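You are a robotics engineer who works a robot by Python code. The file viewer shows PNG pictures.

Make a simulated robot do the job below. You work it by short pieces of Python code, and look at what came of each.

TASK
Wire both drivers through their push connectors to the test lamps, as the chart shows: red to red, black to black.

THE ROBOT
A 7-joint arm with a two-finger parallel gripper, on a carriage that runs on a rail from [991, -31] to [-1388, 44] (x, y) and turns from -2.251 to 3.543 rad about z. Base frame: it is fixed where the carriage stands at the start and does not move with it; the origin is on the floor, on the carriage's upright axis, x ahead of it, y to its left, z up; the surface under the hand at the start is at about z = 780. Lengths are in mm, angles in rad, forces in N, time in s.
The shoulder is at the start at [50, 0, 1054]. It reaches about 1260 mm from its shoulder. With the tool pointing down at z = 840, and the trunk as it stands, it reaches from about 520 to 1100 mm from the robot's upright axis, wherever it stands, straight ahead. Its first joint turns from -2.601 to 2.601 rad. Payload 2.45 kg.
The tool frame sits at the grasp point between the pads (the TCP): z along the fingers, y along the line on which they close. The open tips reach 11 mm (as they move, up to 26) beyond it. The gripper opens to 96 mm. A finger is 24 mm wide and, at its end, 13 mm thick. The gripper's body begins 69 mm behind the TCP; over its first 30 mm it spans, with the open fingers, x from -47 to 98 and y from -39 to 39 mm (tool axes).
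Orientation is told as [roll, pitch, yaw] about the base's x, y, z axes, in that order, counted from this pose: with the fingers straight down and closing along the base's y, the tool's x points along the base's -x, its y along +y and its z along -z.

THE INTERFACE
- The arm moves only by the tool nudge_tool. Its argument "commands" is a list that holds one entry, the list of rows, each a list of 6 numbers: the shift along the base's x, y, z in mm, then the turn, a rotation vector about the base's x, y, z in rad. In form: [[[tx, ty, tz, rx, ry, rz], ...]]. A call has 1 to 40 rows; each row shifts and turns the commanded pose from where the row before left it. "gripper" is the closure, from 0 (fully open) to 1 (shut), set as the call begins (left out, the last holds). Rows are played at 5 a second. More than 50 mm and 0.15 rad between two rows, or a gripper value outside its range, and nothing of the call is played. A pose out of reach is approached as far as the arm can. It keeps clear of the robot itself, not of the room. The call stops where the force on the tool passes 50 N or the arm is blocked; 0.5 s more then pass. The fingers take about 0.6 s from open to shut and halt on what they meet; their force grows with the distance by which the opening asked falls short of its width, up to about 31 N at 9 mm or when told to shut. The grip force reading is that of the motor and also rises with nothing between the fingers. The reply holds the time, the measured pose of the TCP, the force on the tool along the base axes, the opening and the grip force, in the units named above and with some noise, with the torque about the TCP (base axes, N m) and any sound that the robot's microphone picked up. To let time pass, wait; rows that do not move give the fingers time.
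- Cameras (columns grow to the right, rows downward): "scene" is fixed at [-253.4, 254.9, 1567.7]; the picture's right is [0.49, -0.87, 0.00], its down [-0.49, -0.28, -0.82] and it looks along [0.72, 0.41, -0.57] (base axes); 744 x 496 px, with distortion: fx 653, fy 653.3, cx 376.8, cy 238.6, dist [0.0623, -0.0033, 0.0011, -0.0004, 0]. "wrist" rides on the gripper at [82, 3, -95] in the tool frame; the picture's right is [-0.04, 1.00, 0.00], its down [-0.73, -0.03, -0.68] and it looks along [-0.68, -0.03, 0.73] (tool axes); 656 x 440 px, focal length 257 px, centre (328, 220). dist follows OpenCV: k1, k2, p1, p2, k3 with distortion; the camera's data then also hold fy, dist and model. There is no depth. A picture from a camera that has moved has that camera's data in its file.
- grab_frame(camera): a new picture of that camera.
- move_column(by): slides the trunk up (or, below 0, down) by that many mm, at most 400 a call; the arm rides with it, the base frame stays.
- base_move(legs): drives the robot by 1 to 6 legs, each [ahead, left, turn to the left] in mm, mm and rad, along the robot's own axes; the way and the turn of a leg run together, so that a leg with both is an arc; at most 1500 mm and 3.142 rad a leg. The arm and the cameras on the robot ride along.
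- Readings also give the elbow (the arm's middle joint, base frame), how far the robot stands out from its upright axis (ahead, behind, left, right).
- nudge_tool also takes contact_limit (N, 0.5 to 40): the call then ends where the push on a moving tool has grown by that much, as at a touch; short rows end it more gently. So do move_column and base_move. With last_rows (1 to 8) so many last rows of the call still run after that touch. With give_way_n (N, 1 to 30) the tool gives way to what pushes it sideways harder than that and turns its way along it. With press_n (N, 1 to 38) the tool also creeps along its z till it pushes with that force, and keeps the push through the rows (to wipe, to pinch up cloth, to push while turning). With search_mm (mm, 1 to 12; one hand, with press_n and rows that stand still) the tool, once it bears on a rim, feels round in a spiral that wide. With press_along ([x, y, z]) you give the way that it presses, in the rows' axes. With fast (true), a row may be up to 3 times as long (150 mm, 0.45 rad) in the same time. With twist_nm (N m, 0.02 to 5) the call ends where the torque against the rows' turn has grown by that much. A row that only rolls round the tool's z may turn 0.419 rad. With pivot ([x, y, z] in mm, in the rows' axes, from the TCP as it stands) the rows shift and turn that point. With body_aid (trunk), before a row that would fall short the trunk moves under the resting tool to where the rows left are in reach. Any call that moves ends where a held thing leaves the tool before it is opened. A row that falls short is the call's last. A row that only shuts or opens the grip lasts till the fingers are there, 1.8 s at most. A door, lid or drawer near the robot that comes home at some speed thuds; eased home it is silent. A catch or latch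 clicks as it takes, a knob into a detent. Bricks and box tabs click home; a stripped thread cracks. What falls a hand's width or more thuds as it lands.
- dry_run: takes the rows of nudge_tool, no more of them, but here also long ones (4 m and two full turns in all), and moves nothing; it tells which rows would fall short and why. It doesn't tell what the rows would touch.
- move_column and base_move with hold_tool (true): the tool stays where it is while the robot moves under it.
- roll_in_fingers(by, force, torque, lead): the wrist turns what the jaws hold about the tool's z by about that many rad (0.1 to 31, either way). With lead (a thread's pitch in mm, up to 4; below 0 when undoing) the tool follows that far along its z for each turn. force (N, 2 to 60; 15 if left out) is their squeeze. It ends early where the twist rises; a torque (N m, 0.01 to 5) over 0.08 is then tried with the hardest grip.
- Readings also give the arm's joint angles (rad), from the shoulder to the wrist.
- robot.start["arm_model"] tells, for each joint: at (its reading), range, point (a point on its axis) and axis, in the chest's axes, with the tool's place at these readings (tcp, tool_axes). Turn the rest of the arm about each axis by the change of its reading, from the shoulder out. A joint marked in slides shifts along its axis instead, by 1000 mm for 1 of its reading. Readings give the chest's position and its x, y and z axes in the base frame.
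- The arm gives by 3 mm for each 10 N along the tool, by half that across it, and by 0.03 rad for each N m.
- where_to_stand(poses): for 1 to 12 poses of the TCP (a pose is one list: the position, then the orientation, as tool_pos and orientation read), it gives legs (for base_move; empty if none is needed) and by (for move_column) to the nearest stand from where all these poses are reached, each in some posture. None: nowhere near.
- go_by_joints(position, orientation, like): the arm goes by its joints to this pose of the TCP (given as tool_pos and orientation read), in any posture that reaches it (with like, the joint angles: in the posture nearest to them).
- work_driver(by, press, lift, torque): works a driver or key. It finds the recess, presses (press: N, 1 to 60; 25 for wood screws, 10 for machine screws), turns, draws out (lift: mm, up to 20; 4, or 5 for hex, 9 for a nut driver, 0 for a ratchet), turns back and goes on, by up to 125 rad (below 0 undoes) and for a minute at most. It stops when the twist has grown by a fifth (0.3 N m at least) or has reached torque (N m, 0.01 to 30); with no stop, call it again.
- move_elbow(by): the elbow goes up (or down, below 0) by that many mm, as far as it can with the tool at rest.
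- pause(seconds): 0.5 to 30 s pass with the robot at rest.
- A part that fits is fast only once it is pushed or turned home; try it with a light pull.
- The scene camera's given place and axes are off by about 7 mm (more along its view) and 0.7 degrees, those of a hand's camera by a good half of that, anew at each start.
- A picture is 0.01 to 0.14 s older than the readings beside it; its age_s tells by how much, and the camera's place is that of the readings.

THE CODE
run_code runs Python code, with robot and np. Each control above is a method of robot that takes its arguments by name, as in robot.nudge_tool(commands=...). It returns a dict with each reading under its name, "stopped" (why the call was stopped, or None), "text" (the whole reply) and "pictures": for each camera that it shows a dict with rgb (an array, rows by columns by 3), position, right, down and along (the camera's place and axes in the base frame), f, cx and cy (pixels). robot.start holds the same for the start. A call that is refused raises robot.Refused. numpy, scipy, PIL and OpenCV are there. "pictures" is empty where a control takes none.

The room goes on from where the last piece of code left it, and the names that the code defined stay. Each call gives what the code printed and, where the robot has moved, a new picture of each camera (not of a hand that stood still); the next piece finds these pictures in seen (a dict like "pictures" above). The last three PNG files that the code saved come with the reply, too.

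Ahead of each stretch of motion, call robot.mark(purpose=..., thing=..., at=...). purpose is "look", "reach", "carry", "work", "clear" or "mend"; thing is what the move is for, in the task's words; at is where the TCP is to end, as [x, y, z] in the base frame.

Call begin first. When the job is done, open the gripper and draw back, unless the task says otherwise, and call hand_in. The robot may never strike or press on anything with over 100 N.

Request:
begin()

```text
The code runs in /workdir/runs/start0.
clock: 0.0
tool_pos: [11.7, 760.7, 1060.5]
orientation: [-0.001, 0.0, 0.001]
force: [0.3, -0.3, -1.3]
torque: [-0.02, 0.0, 0.04]
width: 96.1
grasp_force: 0.0
joint angles: [-1.62, 1.855, 0.194, 0.14, 0.0, -1.855, 1.62]
elbow: [15.9, 666.0, 1245.4]
trunk travel left (down, up): [-559.0, 151.0]
robot x, y, heading: [-0.8, -1.2, -0.003]
stands out: [1205.0, 1602.0, 831.0, 218.0]
chest position: [-0.4, -0.4, 1054.7]
chest axes: [[1.0, 0.0, 0.0], [0.0, 1.0, 0.0], [0.0, 0.0, 1.0]]
at 0 s; pictures: scene, wrist
```

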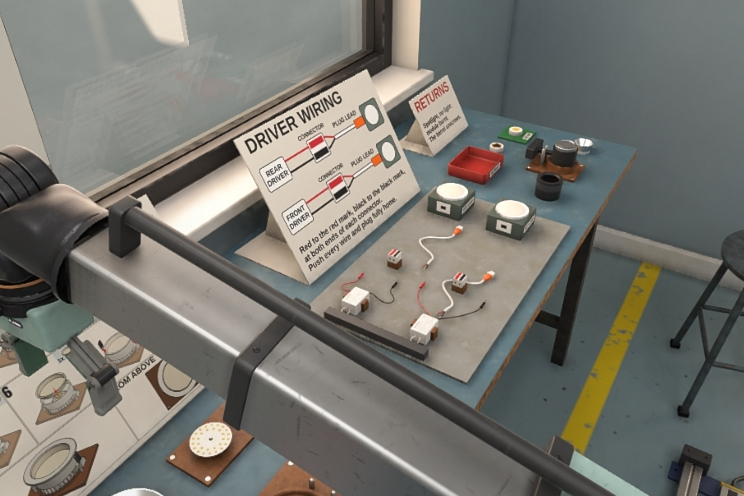

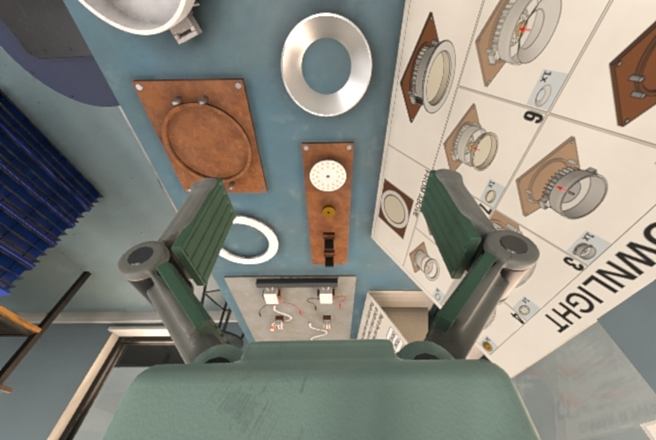

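```python
import pprint
from PIL import Image
s=robot.start
for k,v in s.items():
    if k not in('pictures',): pprint.pprint((k,v))
for c,p in s['pictures'].items():
    print(c,{k:v for k,v in p.items() if k!='rgb'})
def crop(p,box,sc,name):
    im=Image.fromarray(np.asarray(p['rgb'] if isinstance(p,dict) else p).astype(np.uint8)).crop(box)
    im=im.resize((int(im.width*sc),int(im.height*sc)),Image.BICUBIC); im.save(name)
crop(s['pictures']['scene'],(300,170,580,390),4.5,'a.png')
crop(s['pictures']['scene'],(220,60,480,290),4.5,'b.png')
crop(s['pictures']['wrist'],(210,260,380,350),7,'c.png')
```

```text
('stopped', None)
('text',
 'clock: 0.0\n'
 'tool_pos: [11.7, 760.7, 1060.5]\n'
 'orientation: [-0.001, 0.0, 0.001]\n'
 'force: [0.3, -0.3, -1.3]\n'
 'torque: [-0.02, 0.0, 0.04]\n'
 'width: 96.1\n'
 'grasp_force: 0.0\n'
 'joint angles: [-1.62, 1.855, 0.194, 0.14, 0.0, -1.855, 1.62]\n'
 'elbow: [15.9, 666.0, 1245.4]\n'
 'trunk travel left (down, up): [-559.0, 151.0]\n'
 'robot x, y, heading: [-0.8, -1.2, -0.003]\n'
 'stands out: [1205.0, 1602.0, 831.0, 218.0]\n'
 'chest position: [-0.4, -0.4, 1054.7]\n'
 'chest axes: [[1.0, 0.0, 0.0], [0.0, 1.0, 0.0], [0.0, 0.0, 1.0]]')
('clock', 0.0)
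('tool_pos', [11.7, 760.7, 1060.5])
('orientation', [-0.001, 0.0, 0.001])
('force', [0.3, -0.3, -1.3])
('torque', [-0.02, 0.0, 0.04])
('width', 96.1)
('grasp_force', 0.0)
('joint angles', [-1.62, 1.855, 0.194, 0.14, 0.0, -1.855, 1.62])
('elbow', [15.9, 666.0, 1245.4])
('trunk travel left (down, up)', [-559.0, 151.0])
('robot x, y, heading', [-0.8, -1.2, -0.003])
('stands out', [1205.0, 1602.0, 831.0, 218.0])
('chest position', [-0.4, -0.4, 1054.7])
('chest axes', [[1.0, 0.0, 0.0], [0.0, 1.0, 0.0], [0.0, 0.0, 1.0]])
('arm_model',
 {'at': [-1.62001, 1.85494, 0.19408, 0.13963, -0.00017, -1.85494, 1.61949],
  'axis': [[0.0, 0.0, -1.0],
           [0.9988, 0.0492, 0.0],
           [-0.0472, 0.9588, 0.2803],
           [-0.0472, 0.9588, 0.2803],
           [-0.0472, 0.9588, 0.2803],
           [0.9988, 0.0492, 0.0001],
           [0.0001, 0.0, -1.0]],
  'point': [[50.0, 0.0, -130.0],
            [50.0, 0.0, 0.0],
            [24.8, 512.0, 149.7],
            [17.2, 665.1, 194.4],
            [17.2, 665.1, 194.4],
            [12.5, 761.0, 222.5],
            [12.5, 761.0, 157.5]],
  'range': [[-2.56563, 2.56563],
            [0.66323, 2.40855],
            [0.0, 0.29671],
            [0.0, 0.29671],
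            [-2.86234, 2.86234],
            [-2.00713, 2.00713],
            [-3.00197, 3.00197]],
  'slides': [False, False, True, True, False, False, False],
  'tcp': [12.5, 761.0, 5.9],
  'tool_axes': [[-1.0, -0.0005, -0.0001],
                [-0.0005, 1.0, 0.0],
                [0.0001, 0.0, -1.0]]})
scene {'position': array([-253.4,  254.9, 1567.7]), 'right': array([ 0.4934, -0.8698,  0.    ]), 'down': array([-0.492 , -0.2791, -0.8247]), 'along': array([ 0.7173,  0.4069, -0.5656]), 'f': 653.0, 'cx': 376.8, 'cy': 238.6, 'fy': 653.3, 'dist': array([ 0.0623, -0.0033,  0.0011, -0.0004,  0.    ]), 'model': 'radial', 'age_s': 0.069}
wrist {'position': array([ -70.6,  764.2, 1154.3]), 'right': array([3.880e-02, 9.992e-01, 4.000e-04]), 'down': array([ 0.7345, -0.0288,  0.678 ]), 'along': array([ 0.6775, -0.026 , -0.7351]), 'f': 257.0, 'cx': 328.0, 'cy': 220.0, 'age_s': 0.09}
at 0 s; pictures: a.png, b.png, c.png
```

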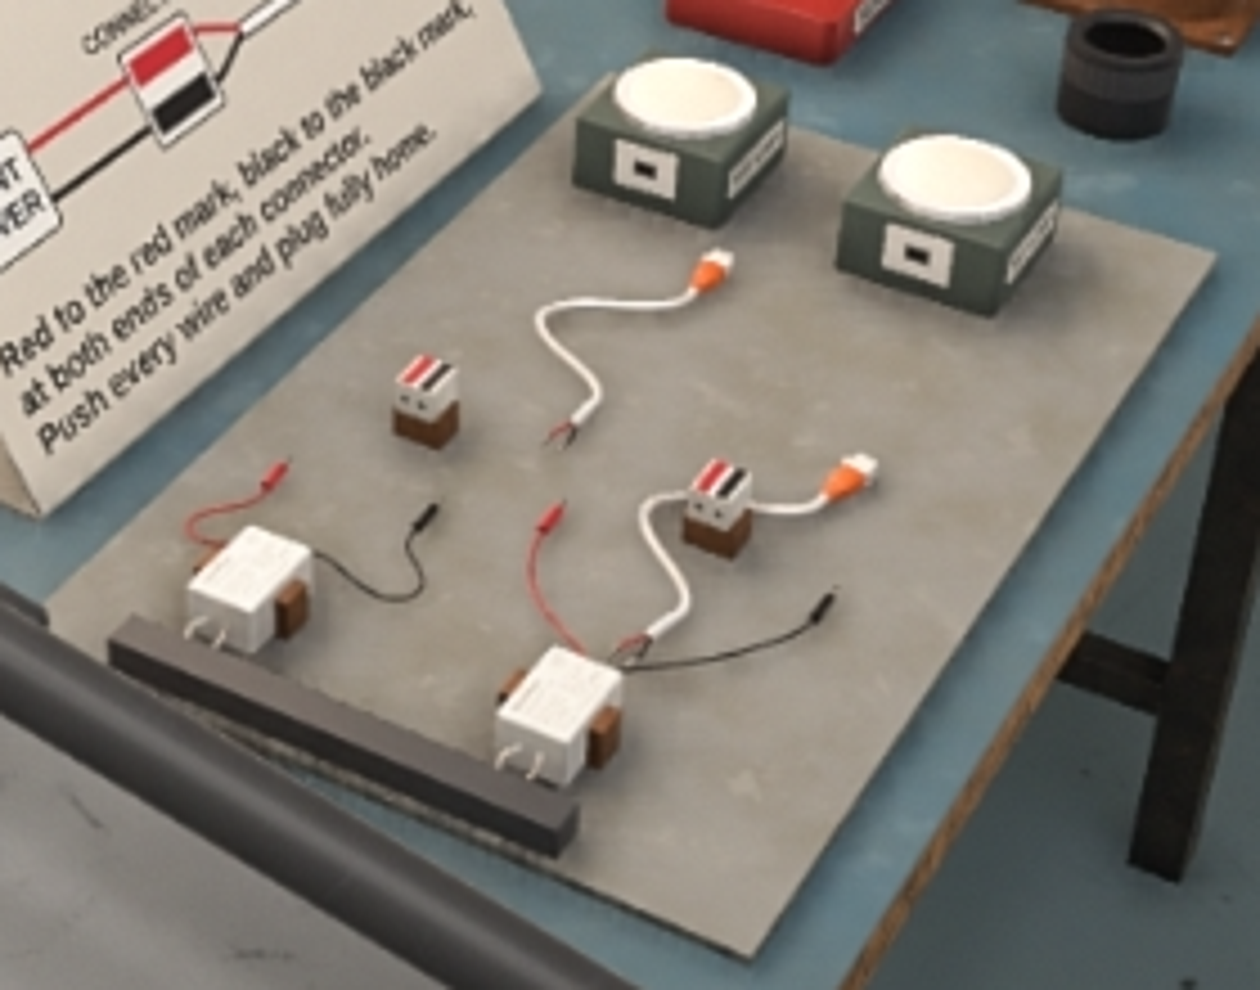

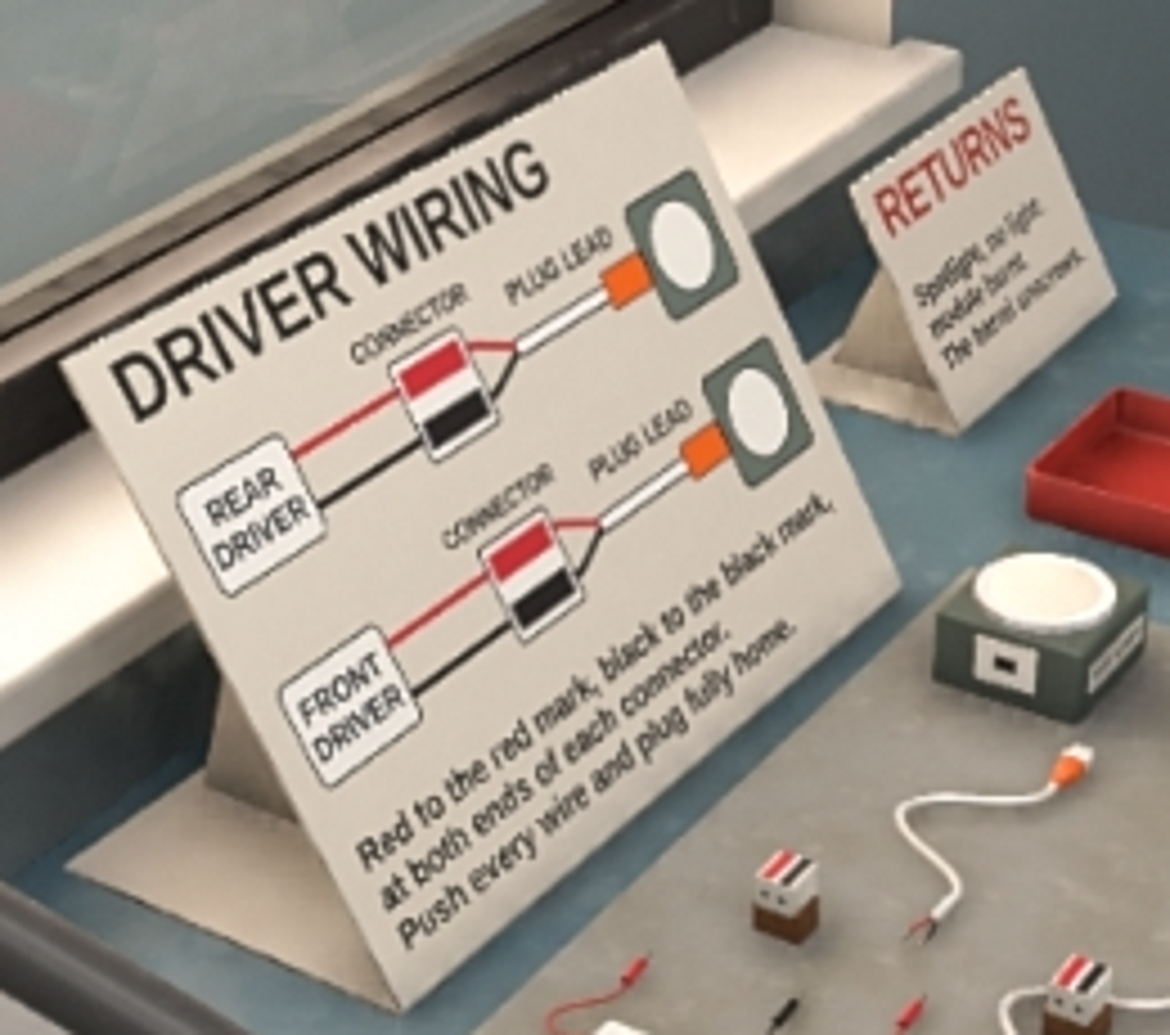

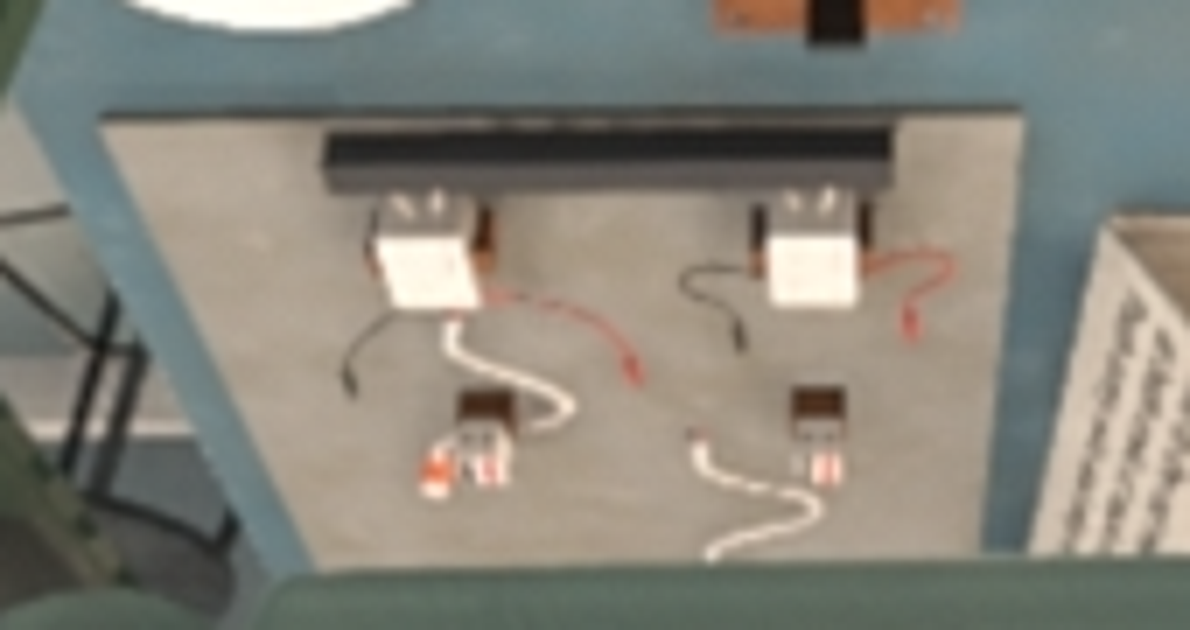

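```python
import cv2
from scipy.spatial.transform import Rotation as Rot
def ray(p,u,v):
    if 'dist' in p:
        K=np.array([[p['f'],0,p['cx']],[0,p['fy'],p['cy']],[0,0,1]])
        x,y=cv2.undistortPoints(np.array([[[u,v]]],float),K,np.array(p['dist']))[0,0]
    else: x,y=(u-p['cx'])/p['f'],(v-p['cy'])/p['f']
    d=np.array(p['along'])+x*np.array(p['right'])+y*np.array(p['down'])
    return np.array(p['position'],float),d/np.linalg.norm(d)
def onz(p,u,v,z):
    o,d=ray(p,u,v); return o+d*(z-o[2])/d[2]
def proj(p,P):
    q=np.array(P,float)-p['position']; x,y,z=q@p['right'],q@p['down'],q@p['along']
    x/=z;y/=z
    if 'dist' in p:
        k1,k2,p1,p2,k3=p['dist'];r2=x*x+y*y;k=1+k1*r2+k2*r2*r2
        x,y=x*k+2*p1*x*y+p2*(r2+2*x*x),y*k+p1*(r2+2*y*y)+2*p2*x*y
    return np.array([p['cx']+p['f']*x,p['cy']+p.get('fy',p['f'])*y])
def tri(obs):
    A=np.zeros((3,3));b=np.zeros(3)
    for p,u,v in obs:
        o,d=ray(p,u,v);M=np.eye(3)-np.outer(d,d);A+=M;b+=M@o
    P=np.linalg.solve(A,b)
    return P,[np.round(proj(p,P)-[u,v],1) for p,u,v in obs]
np.set_printoptions(precision=2,suppress=True,linewidth=150)
def avg(cam,n=8):
    ps=[robot.grab_frame(camera=cam)['pictures'][cam] for i in range(n)]
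    p=dict(ps[-1]);p['rgb']=np.mean([q['rgb'].astype(float) for q in ps],0)
    for k in('position','right','down','along'): p[k]=np.mean([q[k] for q in ps],0)
    return p
S0=avg('scene');W0=avg('wrist')
pts={'boardcorner_fr':(1218,258),'boardcorner_fl':(752,955),'board_rl':(40,605),'connR_base':(432,447),'connF_base':(728,558),'rR':(275,475),'bR':(427,517),'rF':(551,518),'bF':(823,607),'forkR':(575,422),'plugR':(708,273),'forkF':(650,635),'plugF':(845,480),'lampR_base':(715,226),'lampF_base':(990,315),'lampR_base2':(575,183),'lampF_base2':(838,266),'chart1':(40,515),'chart2':(540,92)}
for k,(u,v) in pts.items(): print(k,onz(S0,300+u/4.5-.5,170+v/4.5-.5,785))
crop(S0,(325,235,425,325),11,'a.png')
crop(S0,(400,255,505,355),10,'b.png')
crop(S0,(410,175,545,275),9,'c.png')
```

```text
boardcorner_fr [985.21 476.1  785.  ]
boardcorner_fl [458.1  493.19 785.  ]
board_rl [491.42 822.66 785.  ]
connR_base [665.31 733.38 785.  ]
connF_base [658.76 589.21 785.  ]
rR [613.8 783.3 785. ]
bR [620.65 711.85 785.  ]
rF [646.19 665.52 785.  ]
bF [648.89 542.84 785.  ]
forkR [713.09 686.64 785.  ]
plugR [852.47 683.64 785.  ]
forkF [597.85 597.02 785.  ]
plugF [732.99 566.52 785.  ]
lampR_base [892.4  697.52 785.  ]
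lampF_base [884.94 554.57 785.  ]
lampR_base2 [894.46 774.76 785.  ]
lampF_base2 [888.84 631.83 785.  ]
chart1 [540.38 856.37 785.  ]
chart2 [967.06 830.56 785.  ]
at 0 s; pictures: a.png, b.png, c.png
```

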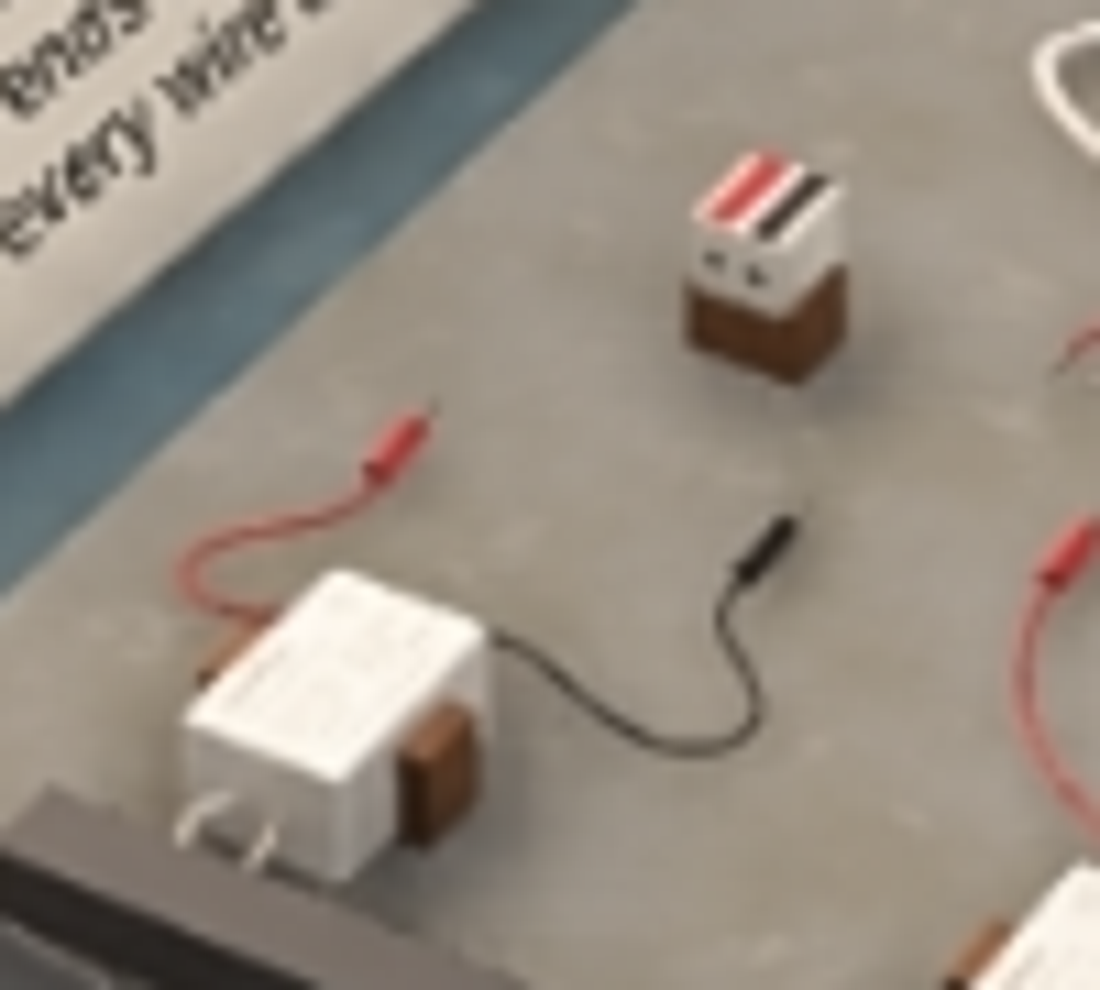

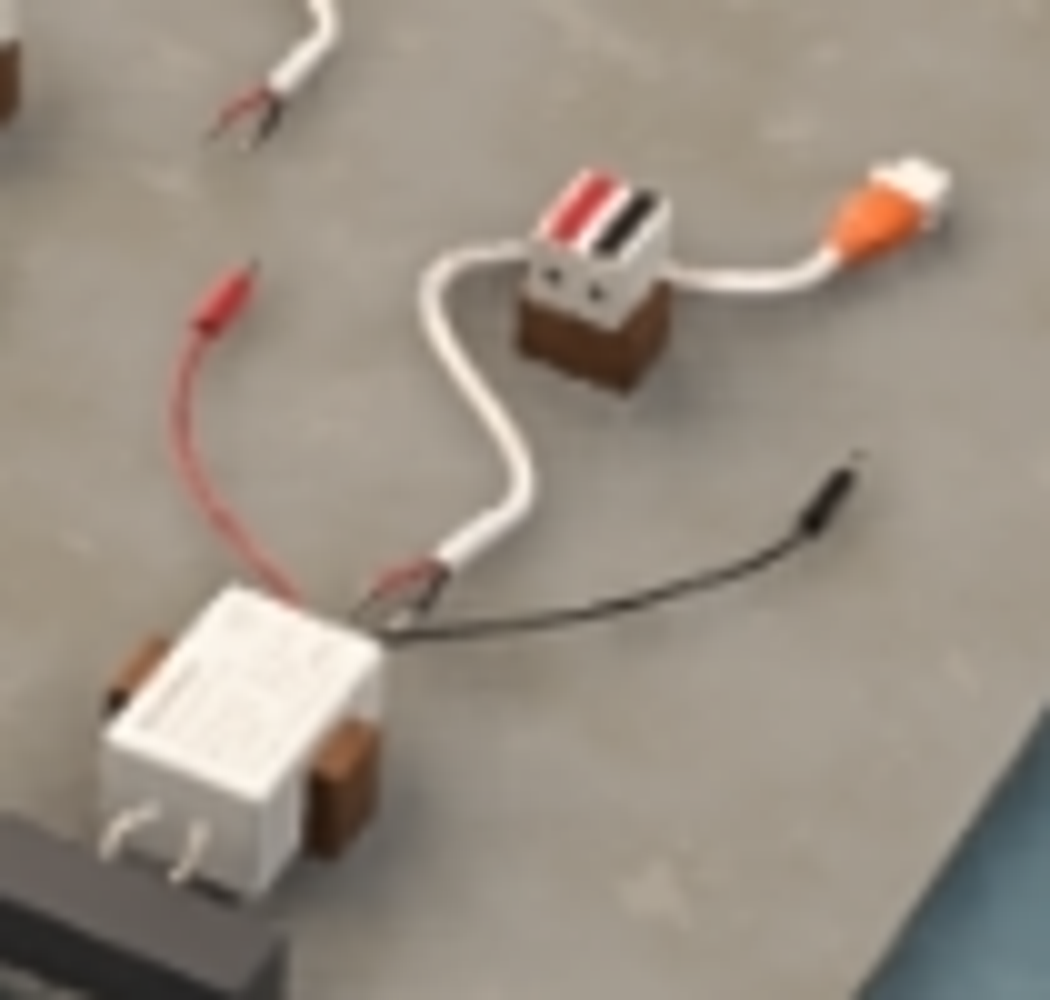

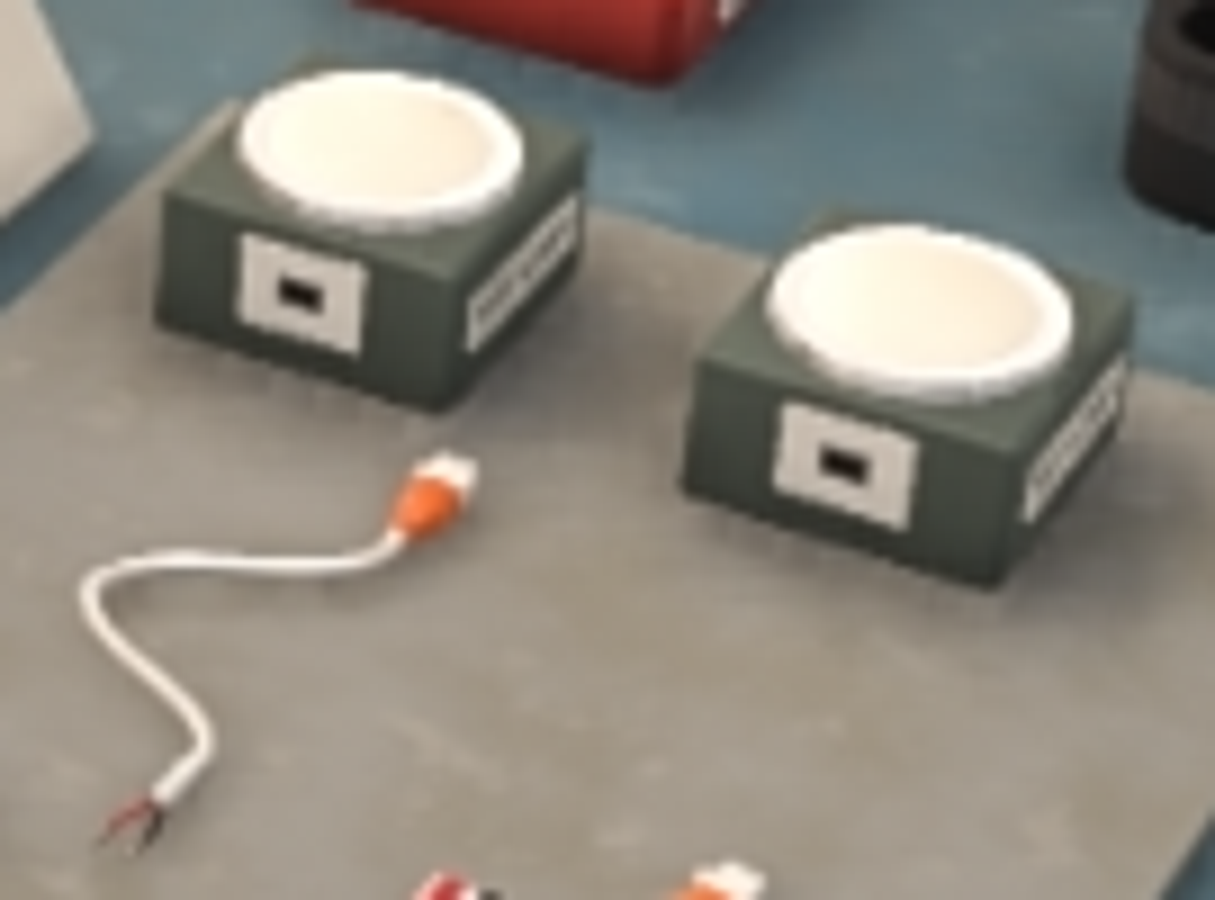

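```python
def sc(u,v): return (300+u/4.5-.5,170+v/4.5-.5)
def wc(u,v): return (210+u/7-.5,260+v/7-.5)
for k,a,b in [('corner',(752,955),(100,122)),('rR',(275,475),(911,325)),('bR',(427,517),(739,337)),('rF',(551,518),(633,370)),('bF',(823,607),(349,381)),('forkR',(575,422),(699,442)),('plugF',(845,480),(436,470)),('forkF',(650,635),(454,325)),('connR red',(415,370),(827,468)),('connF red',(708,476),(492,470)),('bendR',(541,320),(818,510)),('bendF',(645,520),(571,407))]:
    print(k,*tri([(S0,*sc(*a)),(W0,*wc(*b))]))
print(robot.where_to_stand(poses=[[640,600,830,0,0,0],[640,585,835,0.7,0,0],[880,740,830,0,0,0],[600,790,820,0,0,0]])['text'])
```

```text
corner [450.09 490.18 788.86] [array([-0. ,  2.3]), array([0.5, 1.4])]
rR [599.8  773.67 791.3 ] [array([0.5, 2.8]), array([1. , 1.8])]
bR [607.13 703.73 790.88] [array([0.4, 2.7]), array([0.8, 1.7])]
rF [631.87 657.82 791.26] [array([0.4, 2.7]), array([0.8, 1.7])]
bF [635.96 537.65 790.8 ] [array([0.3, 2.5]), array([0.6, 1.5])]
forkR [699.83 679.31 789.87] [array([0.5, 2.6]), array([0.8, 1.6])]
plugF [716.17 559.77 792.59] [array([0.4, 2.6]), array([0.6, 1.5])]
forkF [584.53 591.05 793.44] [array([0.2, 1.7]), array([0.4, 1. ])]
connR red [659.59 737.83 821.76] [array([0.7, 2.9]), array([1. , 1.9])]
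connF red [655.82 598.82 820.76] [array([0.4, 2.5]), array([0.7, 1.5])]
bendR [764.67 728.43 790.75] [array([0.4, 1.7]), array([0.6, 1. ])]
bendF [657.21 626.7  790.03] [array([0.1, 0.6]), array([0.2, 0.4])]
legs: [[480.5, -15.3, 0.0]]
by: 0.0
at 0 s; pictures: scene, wrist
```

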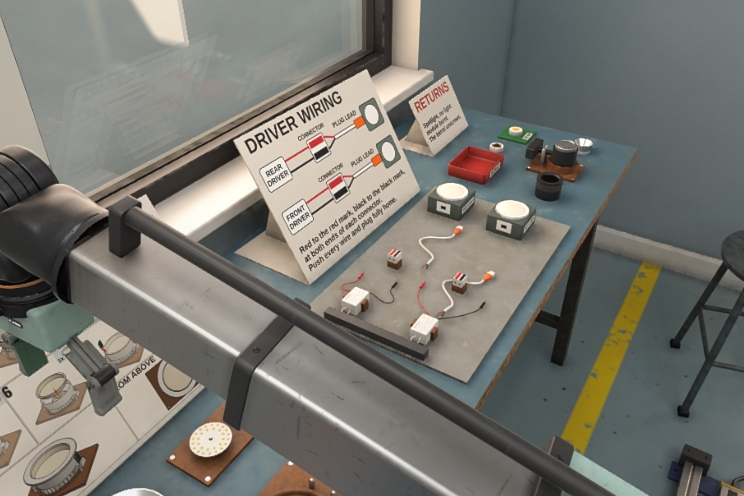

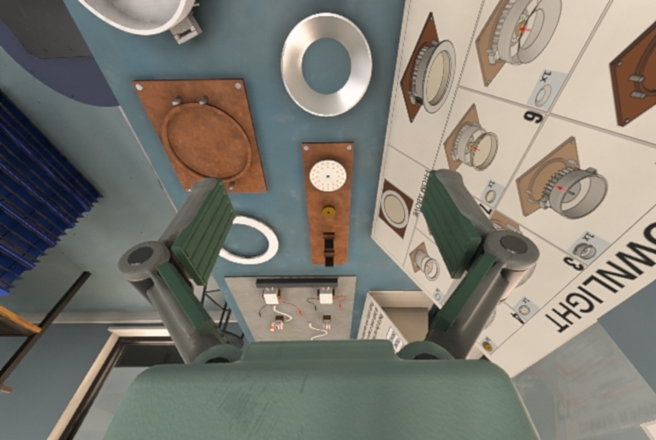

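```python
robot.mark(purpose='reach',thing='front plug lead',at=[362,750,1060])
r=robot.base_move(legs=[[350,-11,0]]);print(r['text'])
LOG=[]
def snap(n=6,cam='wrist',tag=''):
    rs=[robot.grab_frame(camera=cam) for i in range(n)]
    ps=[r['pictures'][cam] for r in rs]
    p=dict(ps[-1]);p['rgb']=np.mean([q['rgb'].astype(float) for q in ps],0)
    for k in('position','right','down','along'): p[k]=np.mean([q[k] for q in ps],0)
    p['allpos']=np.array([q['position'] for q in ps])
    for k in('tool_pos','orientation','force','width'):
        if k in rs[-1]: p[k]=np.mean([r[k] for r in rs],0)
    p['tag']=tag;p['text']=rs[-1]['text'];LOG.append(p)
    return p
W1=snap(tag='W1');print(W1['text'],W1['allpos'])
crop(W1,(160,100,500,345),3.5,'a.png')
```

```text
clock: 2.5
tool_pos: [357.3, 750.0, 1060.2]
orientation: [-0.001, 0.0, 0.003]
force: [0.4, 0.2, 0.2]
torque: [-0.01, -0.01, 0.04]
width: 96.1
grasp_force: 0.0
joint angles: [-1.62, 1.855, 0.194, 0.14, 0.0, -1.855, 1.62]
elbow: [361.3, 657.2, 1249.0]
trunk travel left (down, up): [-559.0, 151.0]
robot x, y, heading: [345.0, -14.7, 0.001]
stands out: [859.0, 1947.0, 831.0, 218.0]
chest position: [346.7, -10.2, 1054.1]
chest axes: [[1.0, 0.0014, -0.0001], [-0.0014, 1.0, -0.0001], [0.0001, 0.0001, 1.0]]
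taken [[ 273.3  753.9 1155. ]
 [ 273.3  753.9 1155. ]
 [ 273.3  753.9 1155. ]
 [ 273.3  753.9 1155. ]
 [ 273.3  753.9 1155. ]
 [ 273.3  753.9 1155. ]]
at 2 s; pictures: scene, wrist, a.png
```

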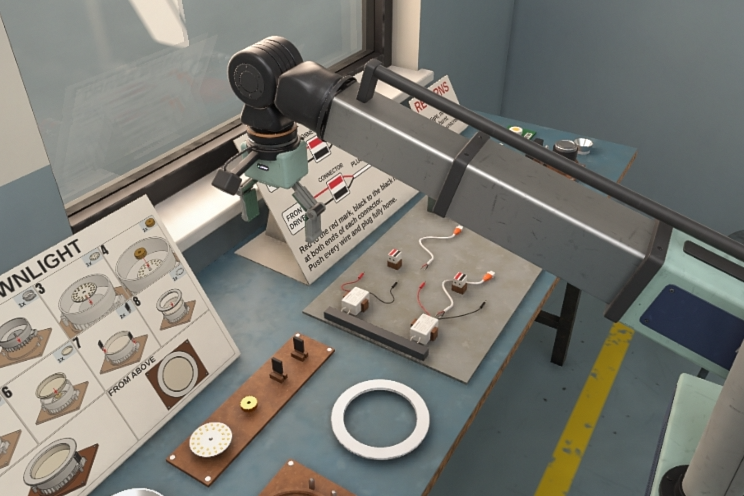

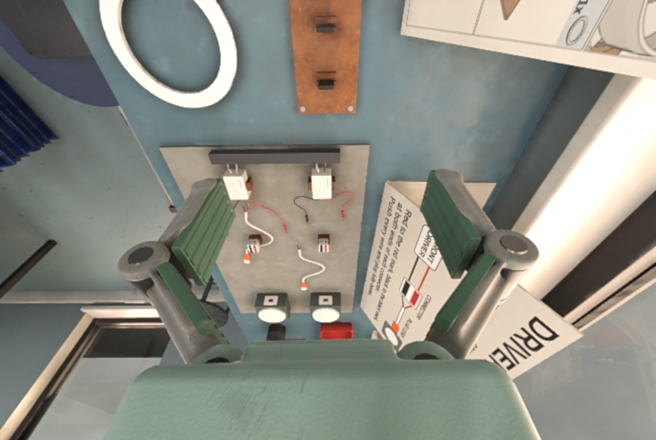

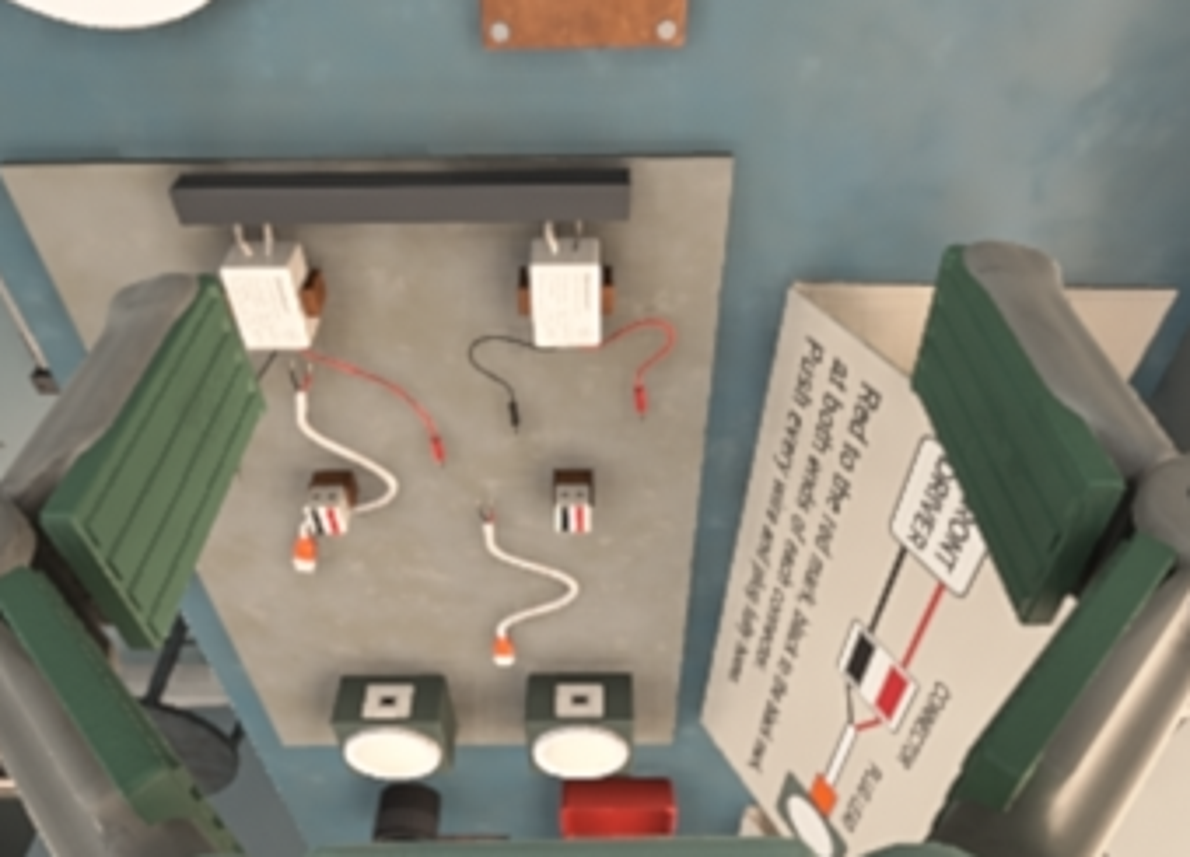

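```python
R0=np.diag([-1.,1,-1])
def Rof(o): return Rot.from_euler('xyz',o)
ST={'r':r}
def brief(r):
    print('pos',r['tool_pos'],'ori',r['orientation'],'F',r['force'],'T',r['torque'],'w',r['width'],'g',r['grasp_force'],'stop',r['stopped'],'t',r['clock'])
    known=('clock','tool_pos','orientation','force','torque','width','grasp_force','joint angles','elbow','trunk travel','robot x','stands out','chest')
    for l in r['text'].split('\n'):
        if not l.startswith(known): print('   >',l)
def nudge(rows,**kw):
    r=robot.nudge_tool(commands=[[list(map(float,x)) for x in rows]],**kw);ST['r']=r;brief(r);return r
def path_rows(wps,ori=None,step=30,rstep=0.1,start=None,sori=None,ease=True,smooth=0):
    p0=np.array(ST['r']['tool_pos'] if start is None else start,float);o0=ST['r']['orientation'] if sori is None else sori
    P=np.array([p0]+[np.array(w,float) for w in wps])
    for i in range(smooth):
        Q=[P[0]]
        for j in range(len(P)-1):
            if j>0:Q.append(.75*P[j]+.25*P[j+1])
            if j<len(P)-2:Q.append(.25*P[j]+.75*P[j+1])
        P=np.array(Q+[P[-1]])
    L=np.r_[0,np.cumsum(np.linalg.norm(np.diff(P,axis=0),axis=1))]
    rv=np.zeros(3) if ori is None else (Rof(ori)*Rof(o0).inv()).as_rotvec()
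    n=int(max(1,np.ceil(L[-1]/step),np.ceil(np.linalg.norm(rv)/rstep)))
    w=np.ones(n)
    if ease and n>=2: w=np.r_[.5,np.ones(n-1),.5]
    s=np.r_[0,np.cumsum(w)]/w.sum()
    Q=np.stack([np.interp(s*L[-1],L,P[:,k]) for k in range(3)],1)
    return [list(Q[i+1]-Q[i])+list(rv*(s[i+1]-s[i])) for i in range(len(w))]
def goto(wps,ori=None,step=30,rstep=.1,smooth=0,**kw):
    if np.ndim(wps)==1:wps=[wps]
    return nudge(path_rows(wps,ori,step,rstep,smooth=smooth),**kw)
_snap=snap
def snap(n=6,cam='wrist',tag=''):
    p=_snap(n,cam,tag)
    for k in('tool_pos','orientation','force','width','joint angles','chest position','chest axes'): p[k]=np.array(ST['r'][k])
    return p
for k in('tool_pos','orientation','force','width','joint angles','chest position','chest axes'): W1[k]=np.array(r[k]);W0[k]=np.array(robot.start[k])
YAW=-0.032
robot.mark(purpose='reach',thing='front plug lead',at=[520,650,920])
r=goto([520,650,920],[0,0,YAW],step=40)
W2=snap(tag='W2')
crop(W2,(160,100,500,345),3.5,'a.png')
```

```text
pos [520.3, 647.9, 919.9] ori [0.005, 0.005, -0.033] F [0.3, 0.6, 0.2] T [0.0, -0.01, -0.03] w 96.1 g 0.0 stop None t 4.4
   > joints allow a turn about the tool's z of: [1.571, -4.363]
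at 4 s; pictures: scene, wrist, a.png
```

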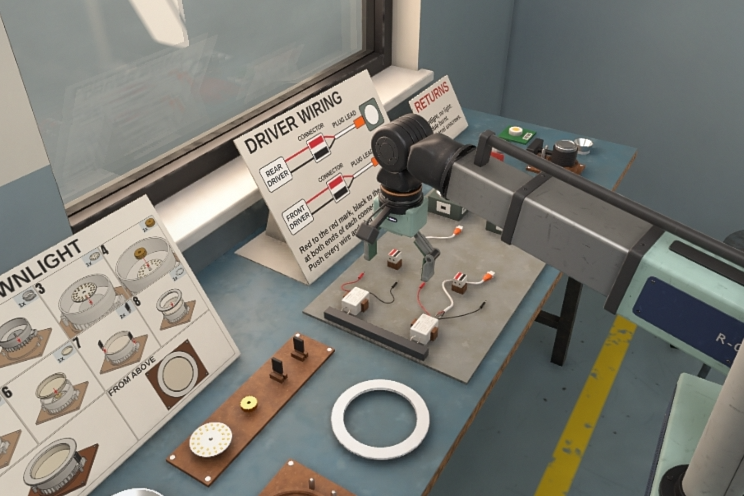

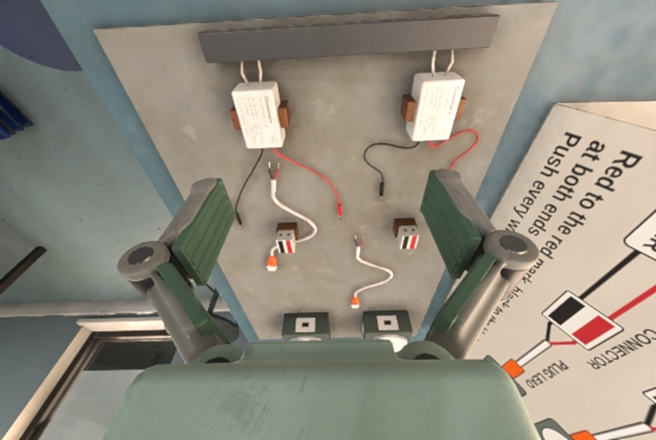

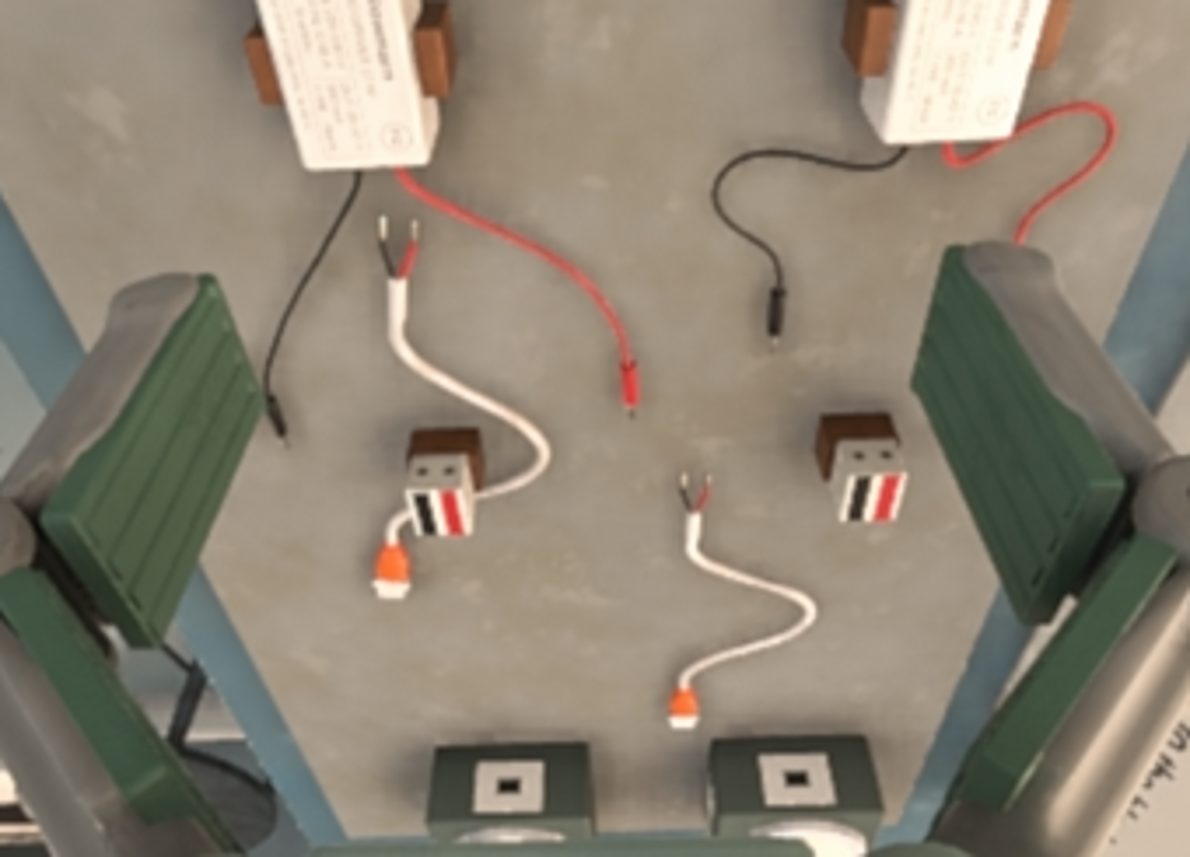

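```python
def c35(u,v): return (160+u/3.5-.5,100+v/3.5-.5)
for k,a,b in [('forkF sheath end',(302,392),(397,279)),('forkF black tip',(291,361),(383,216)),('forkF red tip',(309,362),(415,220)),('rF',(437,449),(629,384)),('bR',(515,414),(776,312)),('forkR',(488,522),(695,513)),('connF red',(338,519),(453,512)),('connR red',(582,518),(886,497)),('sockF',(388,701),(509,786)),('sockR',(580,699),(796,778)),('plugF',(304,550),(392,566))]:
    print(k,*tri([(W1,*c35(*a)),(W2,*c35(*b))]))
def camtool(p):
    R=Rof(p['orientation']).as_matrix()@R0
    return R.T@(p['position']-p['tool_pos']),R.T@np.stack([p['right'],p['down'],p['along']],1)
np.set_printoptions(precision=4)
for p in (W0,W1,W2): print(*camtool(p))
np.set_printoptions(precision=2)
crop(W2,(240,140,350,280),8,'a.png')
```

```text
forkF sheath end [593.93 580.89 775.98] [array([-0.5, -0.3]), array([0.8, 0.5])]
forkF black tip [569.24 582.43 779.66] [array([-0.4, -0.2]), array([0.6, 0.3])]
forkF red tip [573.3  590.43 775.9 ] [array([-0.3, -0.2]), array([0.5, 0.3])]
rF [638.18 651.17 780.  ] [array([0. , 0.1]), array([-0.1, -0.3])]
bR [611.3  699.33 780.78] [array([-0.,  0.]), array([-0. , -0.1])]
forkR [702.1  673.92 782.56] [array([-0. ,  0.5]), array([-0.1, -0.8])]
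connF red [694.11 580.81 783.48] [array([0. , 0.3]), array([-0.1, -0.5])]
connR red [667.08 734.84 811.16] [array([-0. ,  0.3]), array([-0. , -0.6])]
sockF [870.72 581.53 807.66] [array([-0.5,  0.5]), array([ 0.6, -0.8])]
sockR [877.36 723.7  805.45] [array([-0.3,  0.6]), array([ 0.3, -0.9])]
plugF [733.08 547.4  776.24] [array([-0.1,  0.5]), array([ 0.1, -0.9])]
[ 82.2965   3.4885 -93.8035] [[-0.0398 -0.7345 -0.6775]
 [ 0.9992 -0.0302 -0.0259]
 [-0.0014 -0.678   0.7351]]
[ 83.9879   4.0572 -94.8041] [[-0.0397 -0.734  -0.6779]
 [ 0.9993 -0.0297 -0.0265]
 [-0.0007 -0.6785  0.7347]]
[ 81.8591   1.5925 -95.3851] [[-0.0396 -0.7322 -0.6799]
 [ 0.9993 -0.0274 -0.0286]
 [ 0.0022 -0.6805  0.7327]]
at 4 s; pictures: a.png
```

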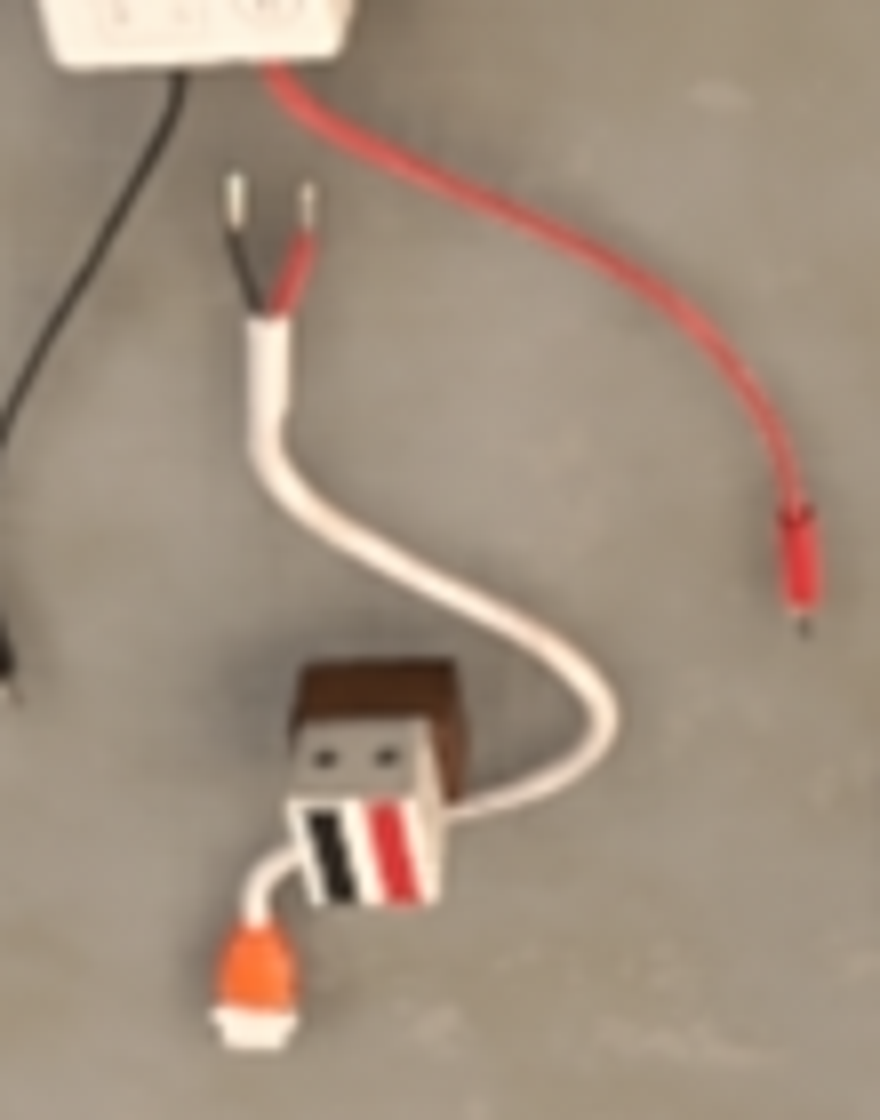

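```python
print(r['text'])
np.set_printoptions(precision=4)
for p in (r['pictures'].get('wrist'),W2,seen['wrist']):
    if p: print({k:v for k,v in p.items() if k in('position','right','down','along','age_s')})
print(W2['allpos'])
g=robot.grab_frame(camera='wrist');print(g.keys())
for i in range(4):
    q=robot.pause(seconds=0.5);brief(q);print(q['joint angles'],q['chest position'],q['robot x, y, heading'],q['elbow'])
    p=robot.grab_frame(camera='wrist')['pictures']['wrist'];print(p['position'],p['right'],p['along'])
np.set_printoptions(precision=2)
```

```text
clock: 4.4
tool_pos: [520.3, 647.9, 919.9]
orientation: [0.005, 0.005, -0.033]
force: [0.3, 0.6, 0.2]
torque: [0.0, -0.01, -0.03]
width: 96.1
grasp_force: 0.0
joint angles: [-1.381, 1.693, 0.133, 0.082, 0.005, -1.691, 1.415]
elbow: [501.5, 549.0, 1124.0]
joints allow a turn about the tool's z of: [1.571, -4.363]
trunk travel left (down, up): [-559.0, 151.0]
robot x, y, heading: [348.5, -13.1, 0.001]
stands out: [858.0, 1948.0, 727.0, 218.0]
chest position: [347.2, -10.3, 1054.1]
chest axes: [[1.0, 0.0014, 0.0], [-0.0014, 1.0, 0.0], [0.0, 0.0, 1.0]]
{'position': array([ 439. ,  651.7, 1015.7]), 'right': array([0.0726, 0.9974, 0.0026]), 'down': array([ 0.7342, -0.0551,  0.6767]), 'along': array([ 0.675 , -0.0472, -0.7362]), 'age_s': 0.088}
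{'position': array([ 439. ,  651.7, 1015.7]), 'right': array([0.0726, 0.9974, 0.0026]), 'down': array([ 0.7342, -0.0551,  0.6767]), 'along': array([ 0.675 , -0.0472, -0.7362]), 'age_s': 0.088}
[[ 439.   651.7 1015.7]
 [ 439.   651.7 1015.7]
 [ 439.   651.7 1015.7]
 [ 439.   651.7 1015.7]
 [ 439.   651.7 1015.7]
 [ 439.   651.7 1015.7]]
dict_keys(['stopped', 'text', 'taken', 'pictures'])
pos [520.3, 647.8, 919.8] ori [0.005, 0.003, -0.033] F [-0.2, -0.2, 1.6] T [0.01, -0.01, 0.0] w 96.1 g 0.0 stop None t 4.9
   > mean force: [0.21, -0.25, 0.15]
[-1.381, 1.693, 0.133, 0.082, 0.003, -1.691, 1.415] [347.2, -10.3, 1054.1] [348.5, -13.1, 0.001] [503.4, 548.3, 1126.4]
[ 438.8  651.7 1015.4] [0.0731 0.9974 0.0017] [ 0.676  -0.0483 -0.7353]
pos [520.2, 647.9, 919.8] ori [0.005, 0.003, -0.033] F [0.2, -0.1, 0.6] T [0.0, 0.01, -0.01] w 96.1 g 0.1 stop None t 5.4
   > mean force: [-0.09, -0.23, 0.08]
[-1.381, 1.693, 0.133, 0.082, 0.003, -1.691, 1.415] [347.2, -10.3, 1054.1] [348.5, -13.1, 0.001] [503.4, 548.3, 1126.4]
[ 438.8  651.7 1015.5] [0.073  0.9974 0.0016] [ 0.676  -0.0483 -0.7353]
pos [520.2, 647.9, 919.8] ori [0.005, 0.003, -0.033] F [0.1, 0.4, 0.3] T [0.02, -0.01, -0.02] w 96.1 g 0.1 stop None t 5.9
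   > mean force: [0.06, 0.1, 0.09]
[-1.381, 1.693, 0.133, 0.082, 0.003, -1.691, 1.415] [347.2, -10.3, 1054.1] [348.5, -13.1, 0.001] [503.4, 548.3, 1126.4]
[ 438.8  651.7 1015.5] [0.073  0.9974 0.0016] [ 0.6759 -0.0483 -0.7353]
pos [520.2, 647.9, 919.8] ori [0.005, 0.003, -0.033] F [0.4, 0.2, -0.6] T [0.02, -0.02, -0.01] w 96.1 g 0.1 stop None t 6.4
   > mean force: [-0.17, 0.02, 0.14]
[-1.381, 1.693, 0.133, 0.082, 0.003, -1.691, 1.415] [347.2, -10.3, 1054.1] [348.5, -13.1, 0.001] [503.4, 548.3, 1126.4]
[ 438.8  651.7 1015.5] [0.073  0.9974 0.0016] [ 0.676  -0.0483 -0.7353]
at 6 s; pictures: scene, wrist
```

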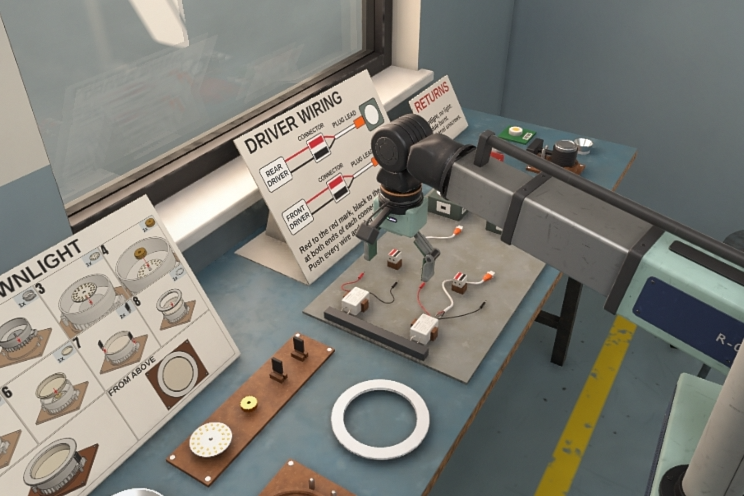

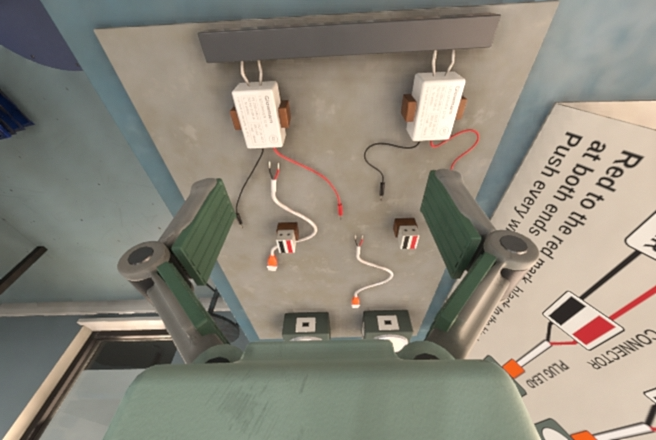

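```python
ST['r']=q
W2b=snap(tag='W2b')
robot.mark(purpose='reach',thing='front plug lead',at=[590,588,860])
r=goto([590,588,860],[0,0,YAW],step=30,gripper=0.68)
W3=snap(tag='W3');print(*camtool(W3),*camtool(W2b))
crop(W3,(220,60,420,300),4.5,'a.png')
```

```text
pos [592.2, 590.6, 861.1] ori [-0.004, 0.0, -0.033] F [0.6, 0.1, -0.3] T [0.01, 0.0, 0.03] w 30.6 g 0.0 stop None t 7.9
   > joints allow a turn about the tool's z of: [1.571, -4.189]
[ 82.95   2.89 -94.31] [[-0.04 -0.73 -0.68]
 [ 1.   -0.03 -0.03]
 [-0.   -0.68  0.73]] [ 81.77   1.59 -95.45] [[-0.04 -0.73 -0.68]
 [ 1.   -0.03 -0.03]
 [ 0.   -0.68  0.73]]
at 8 s; pictures: scene, wrist, a.png
```

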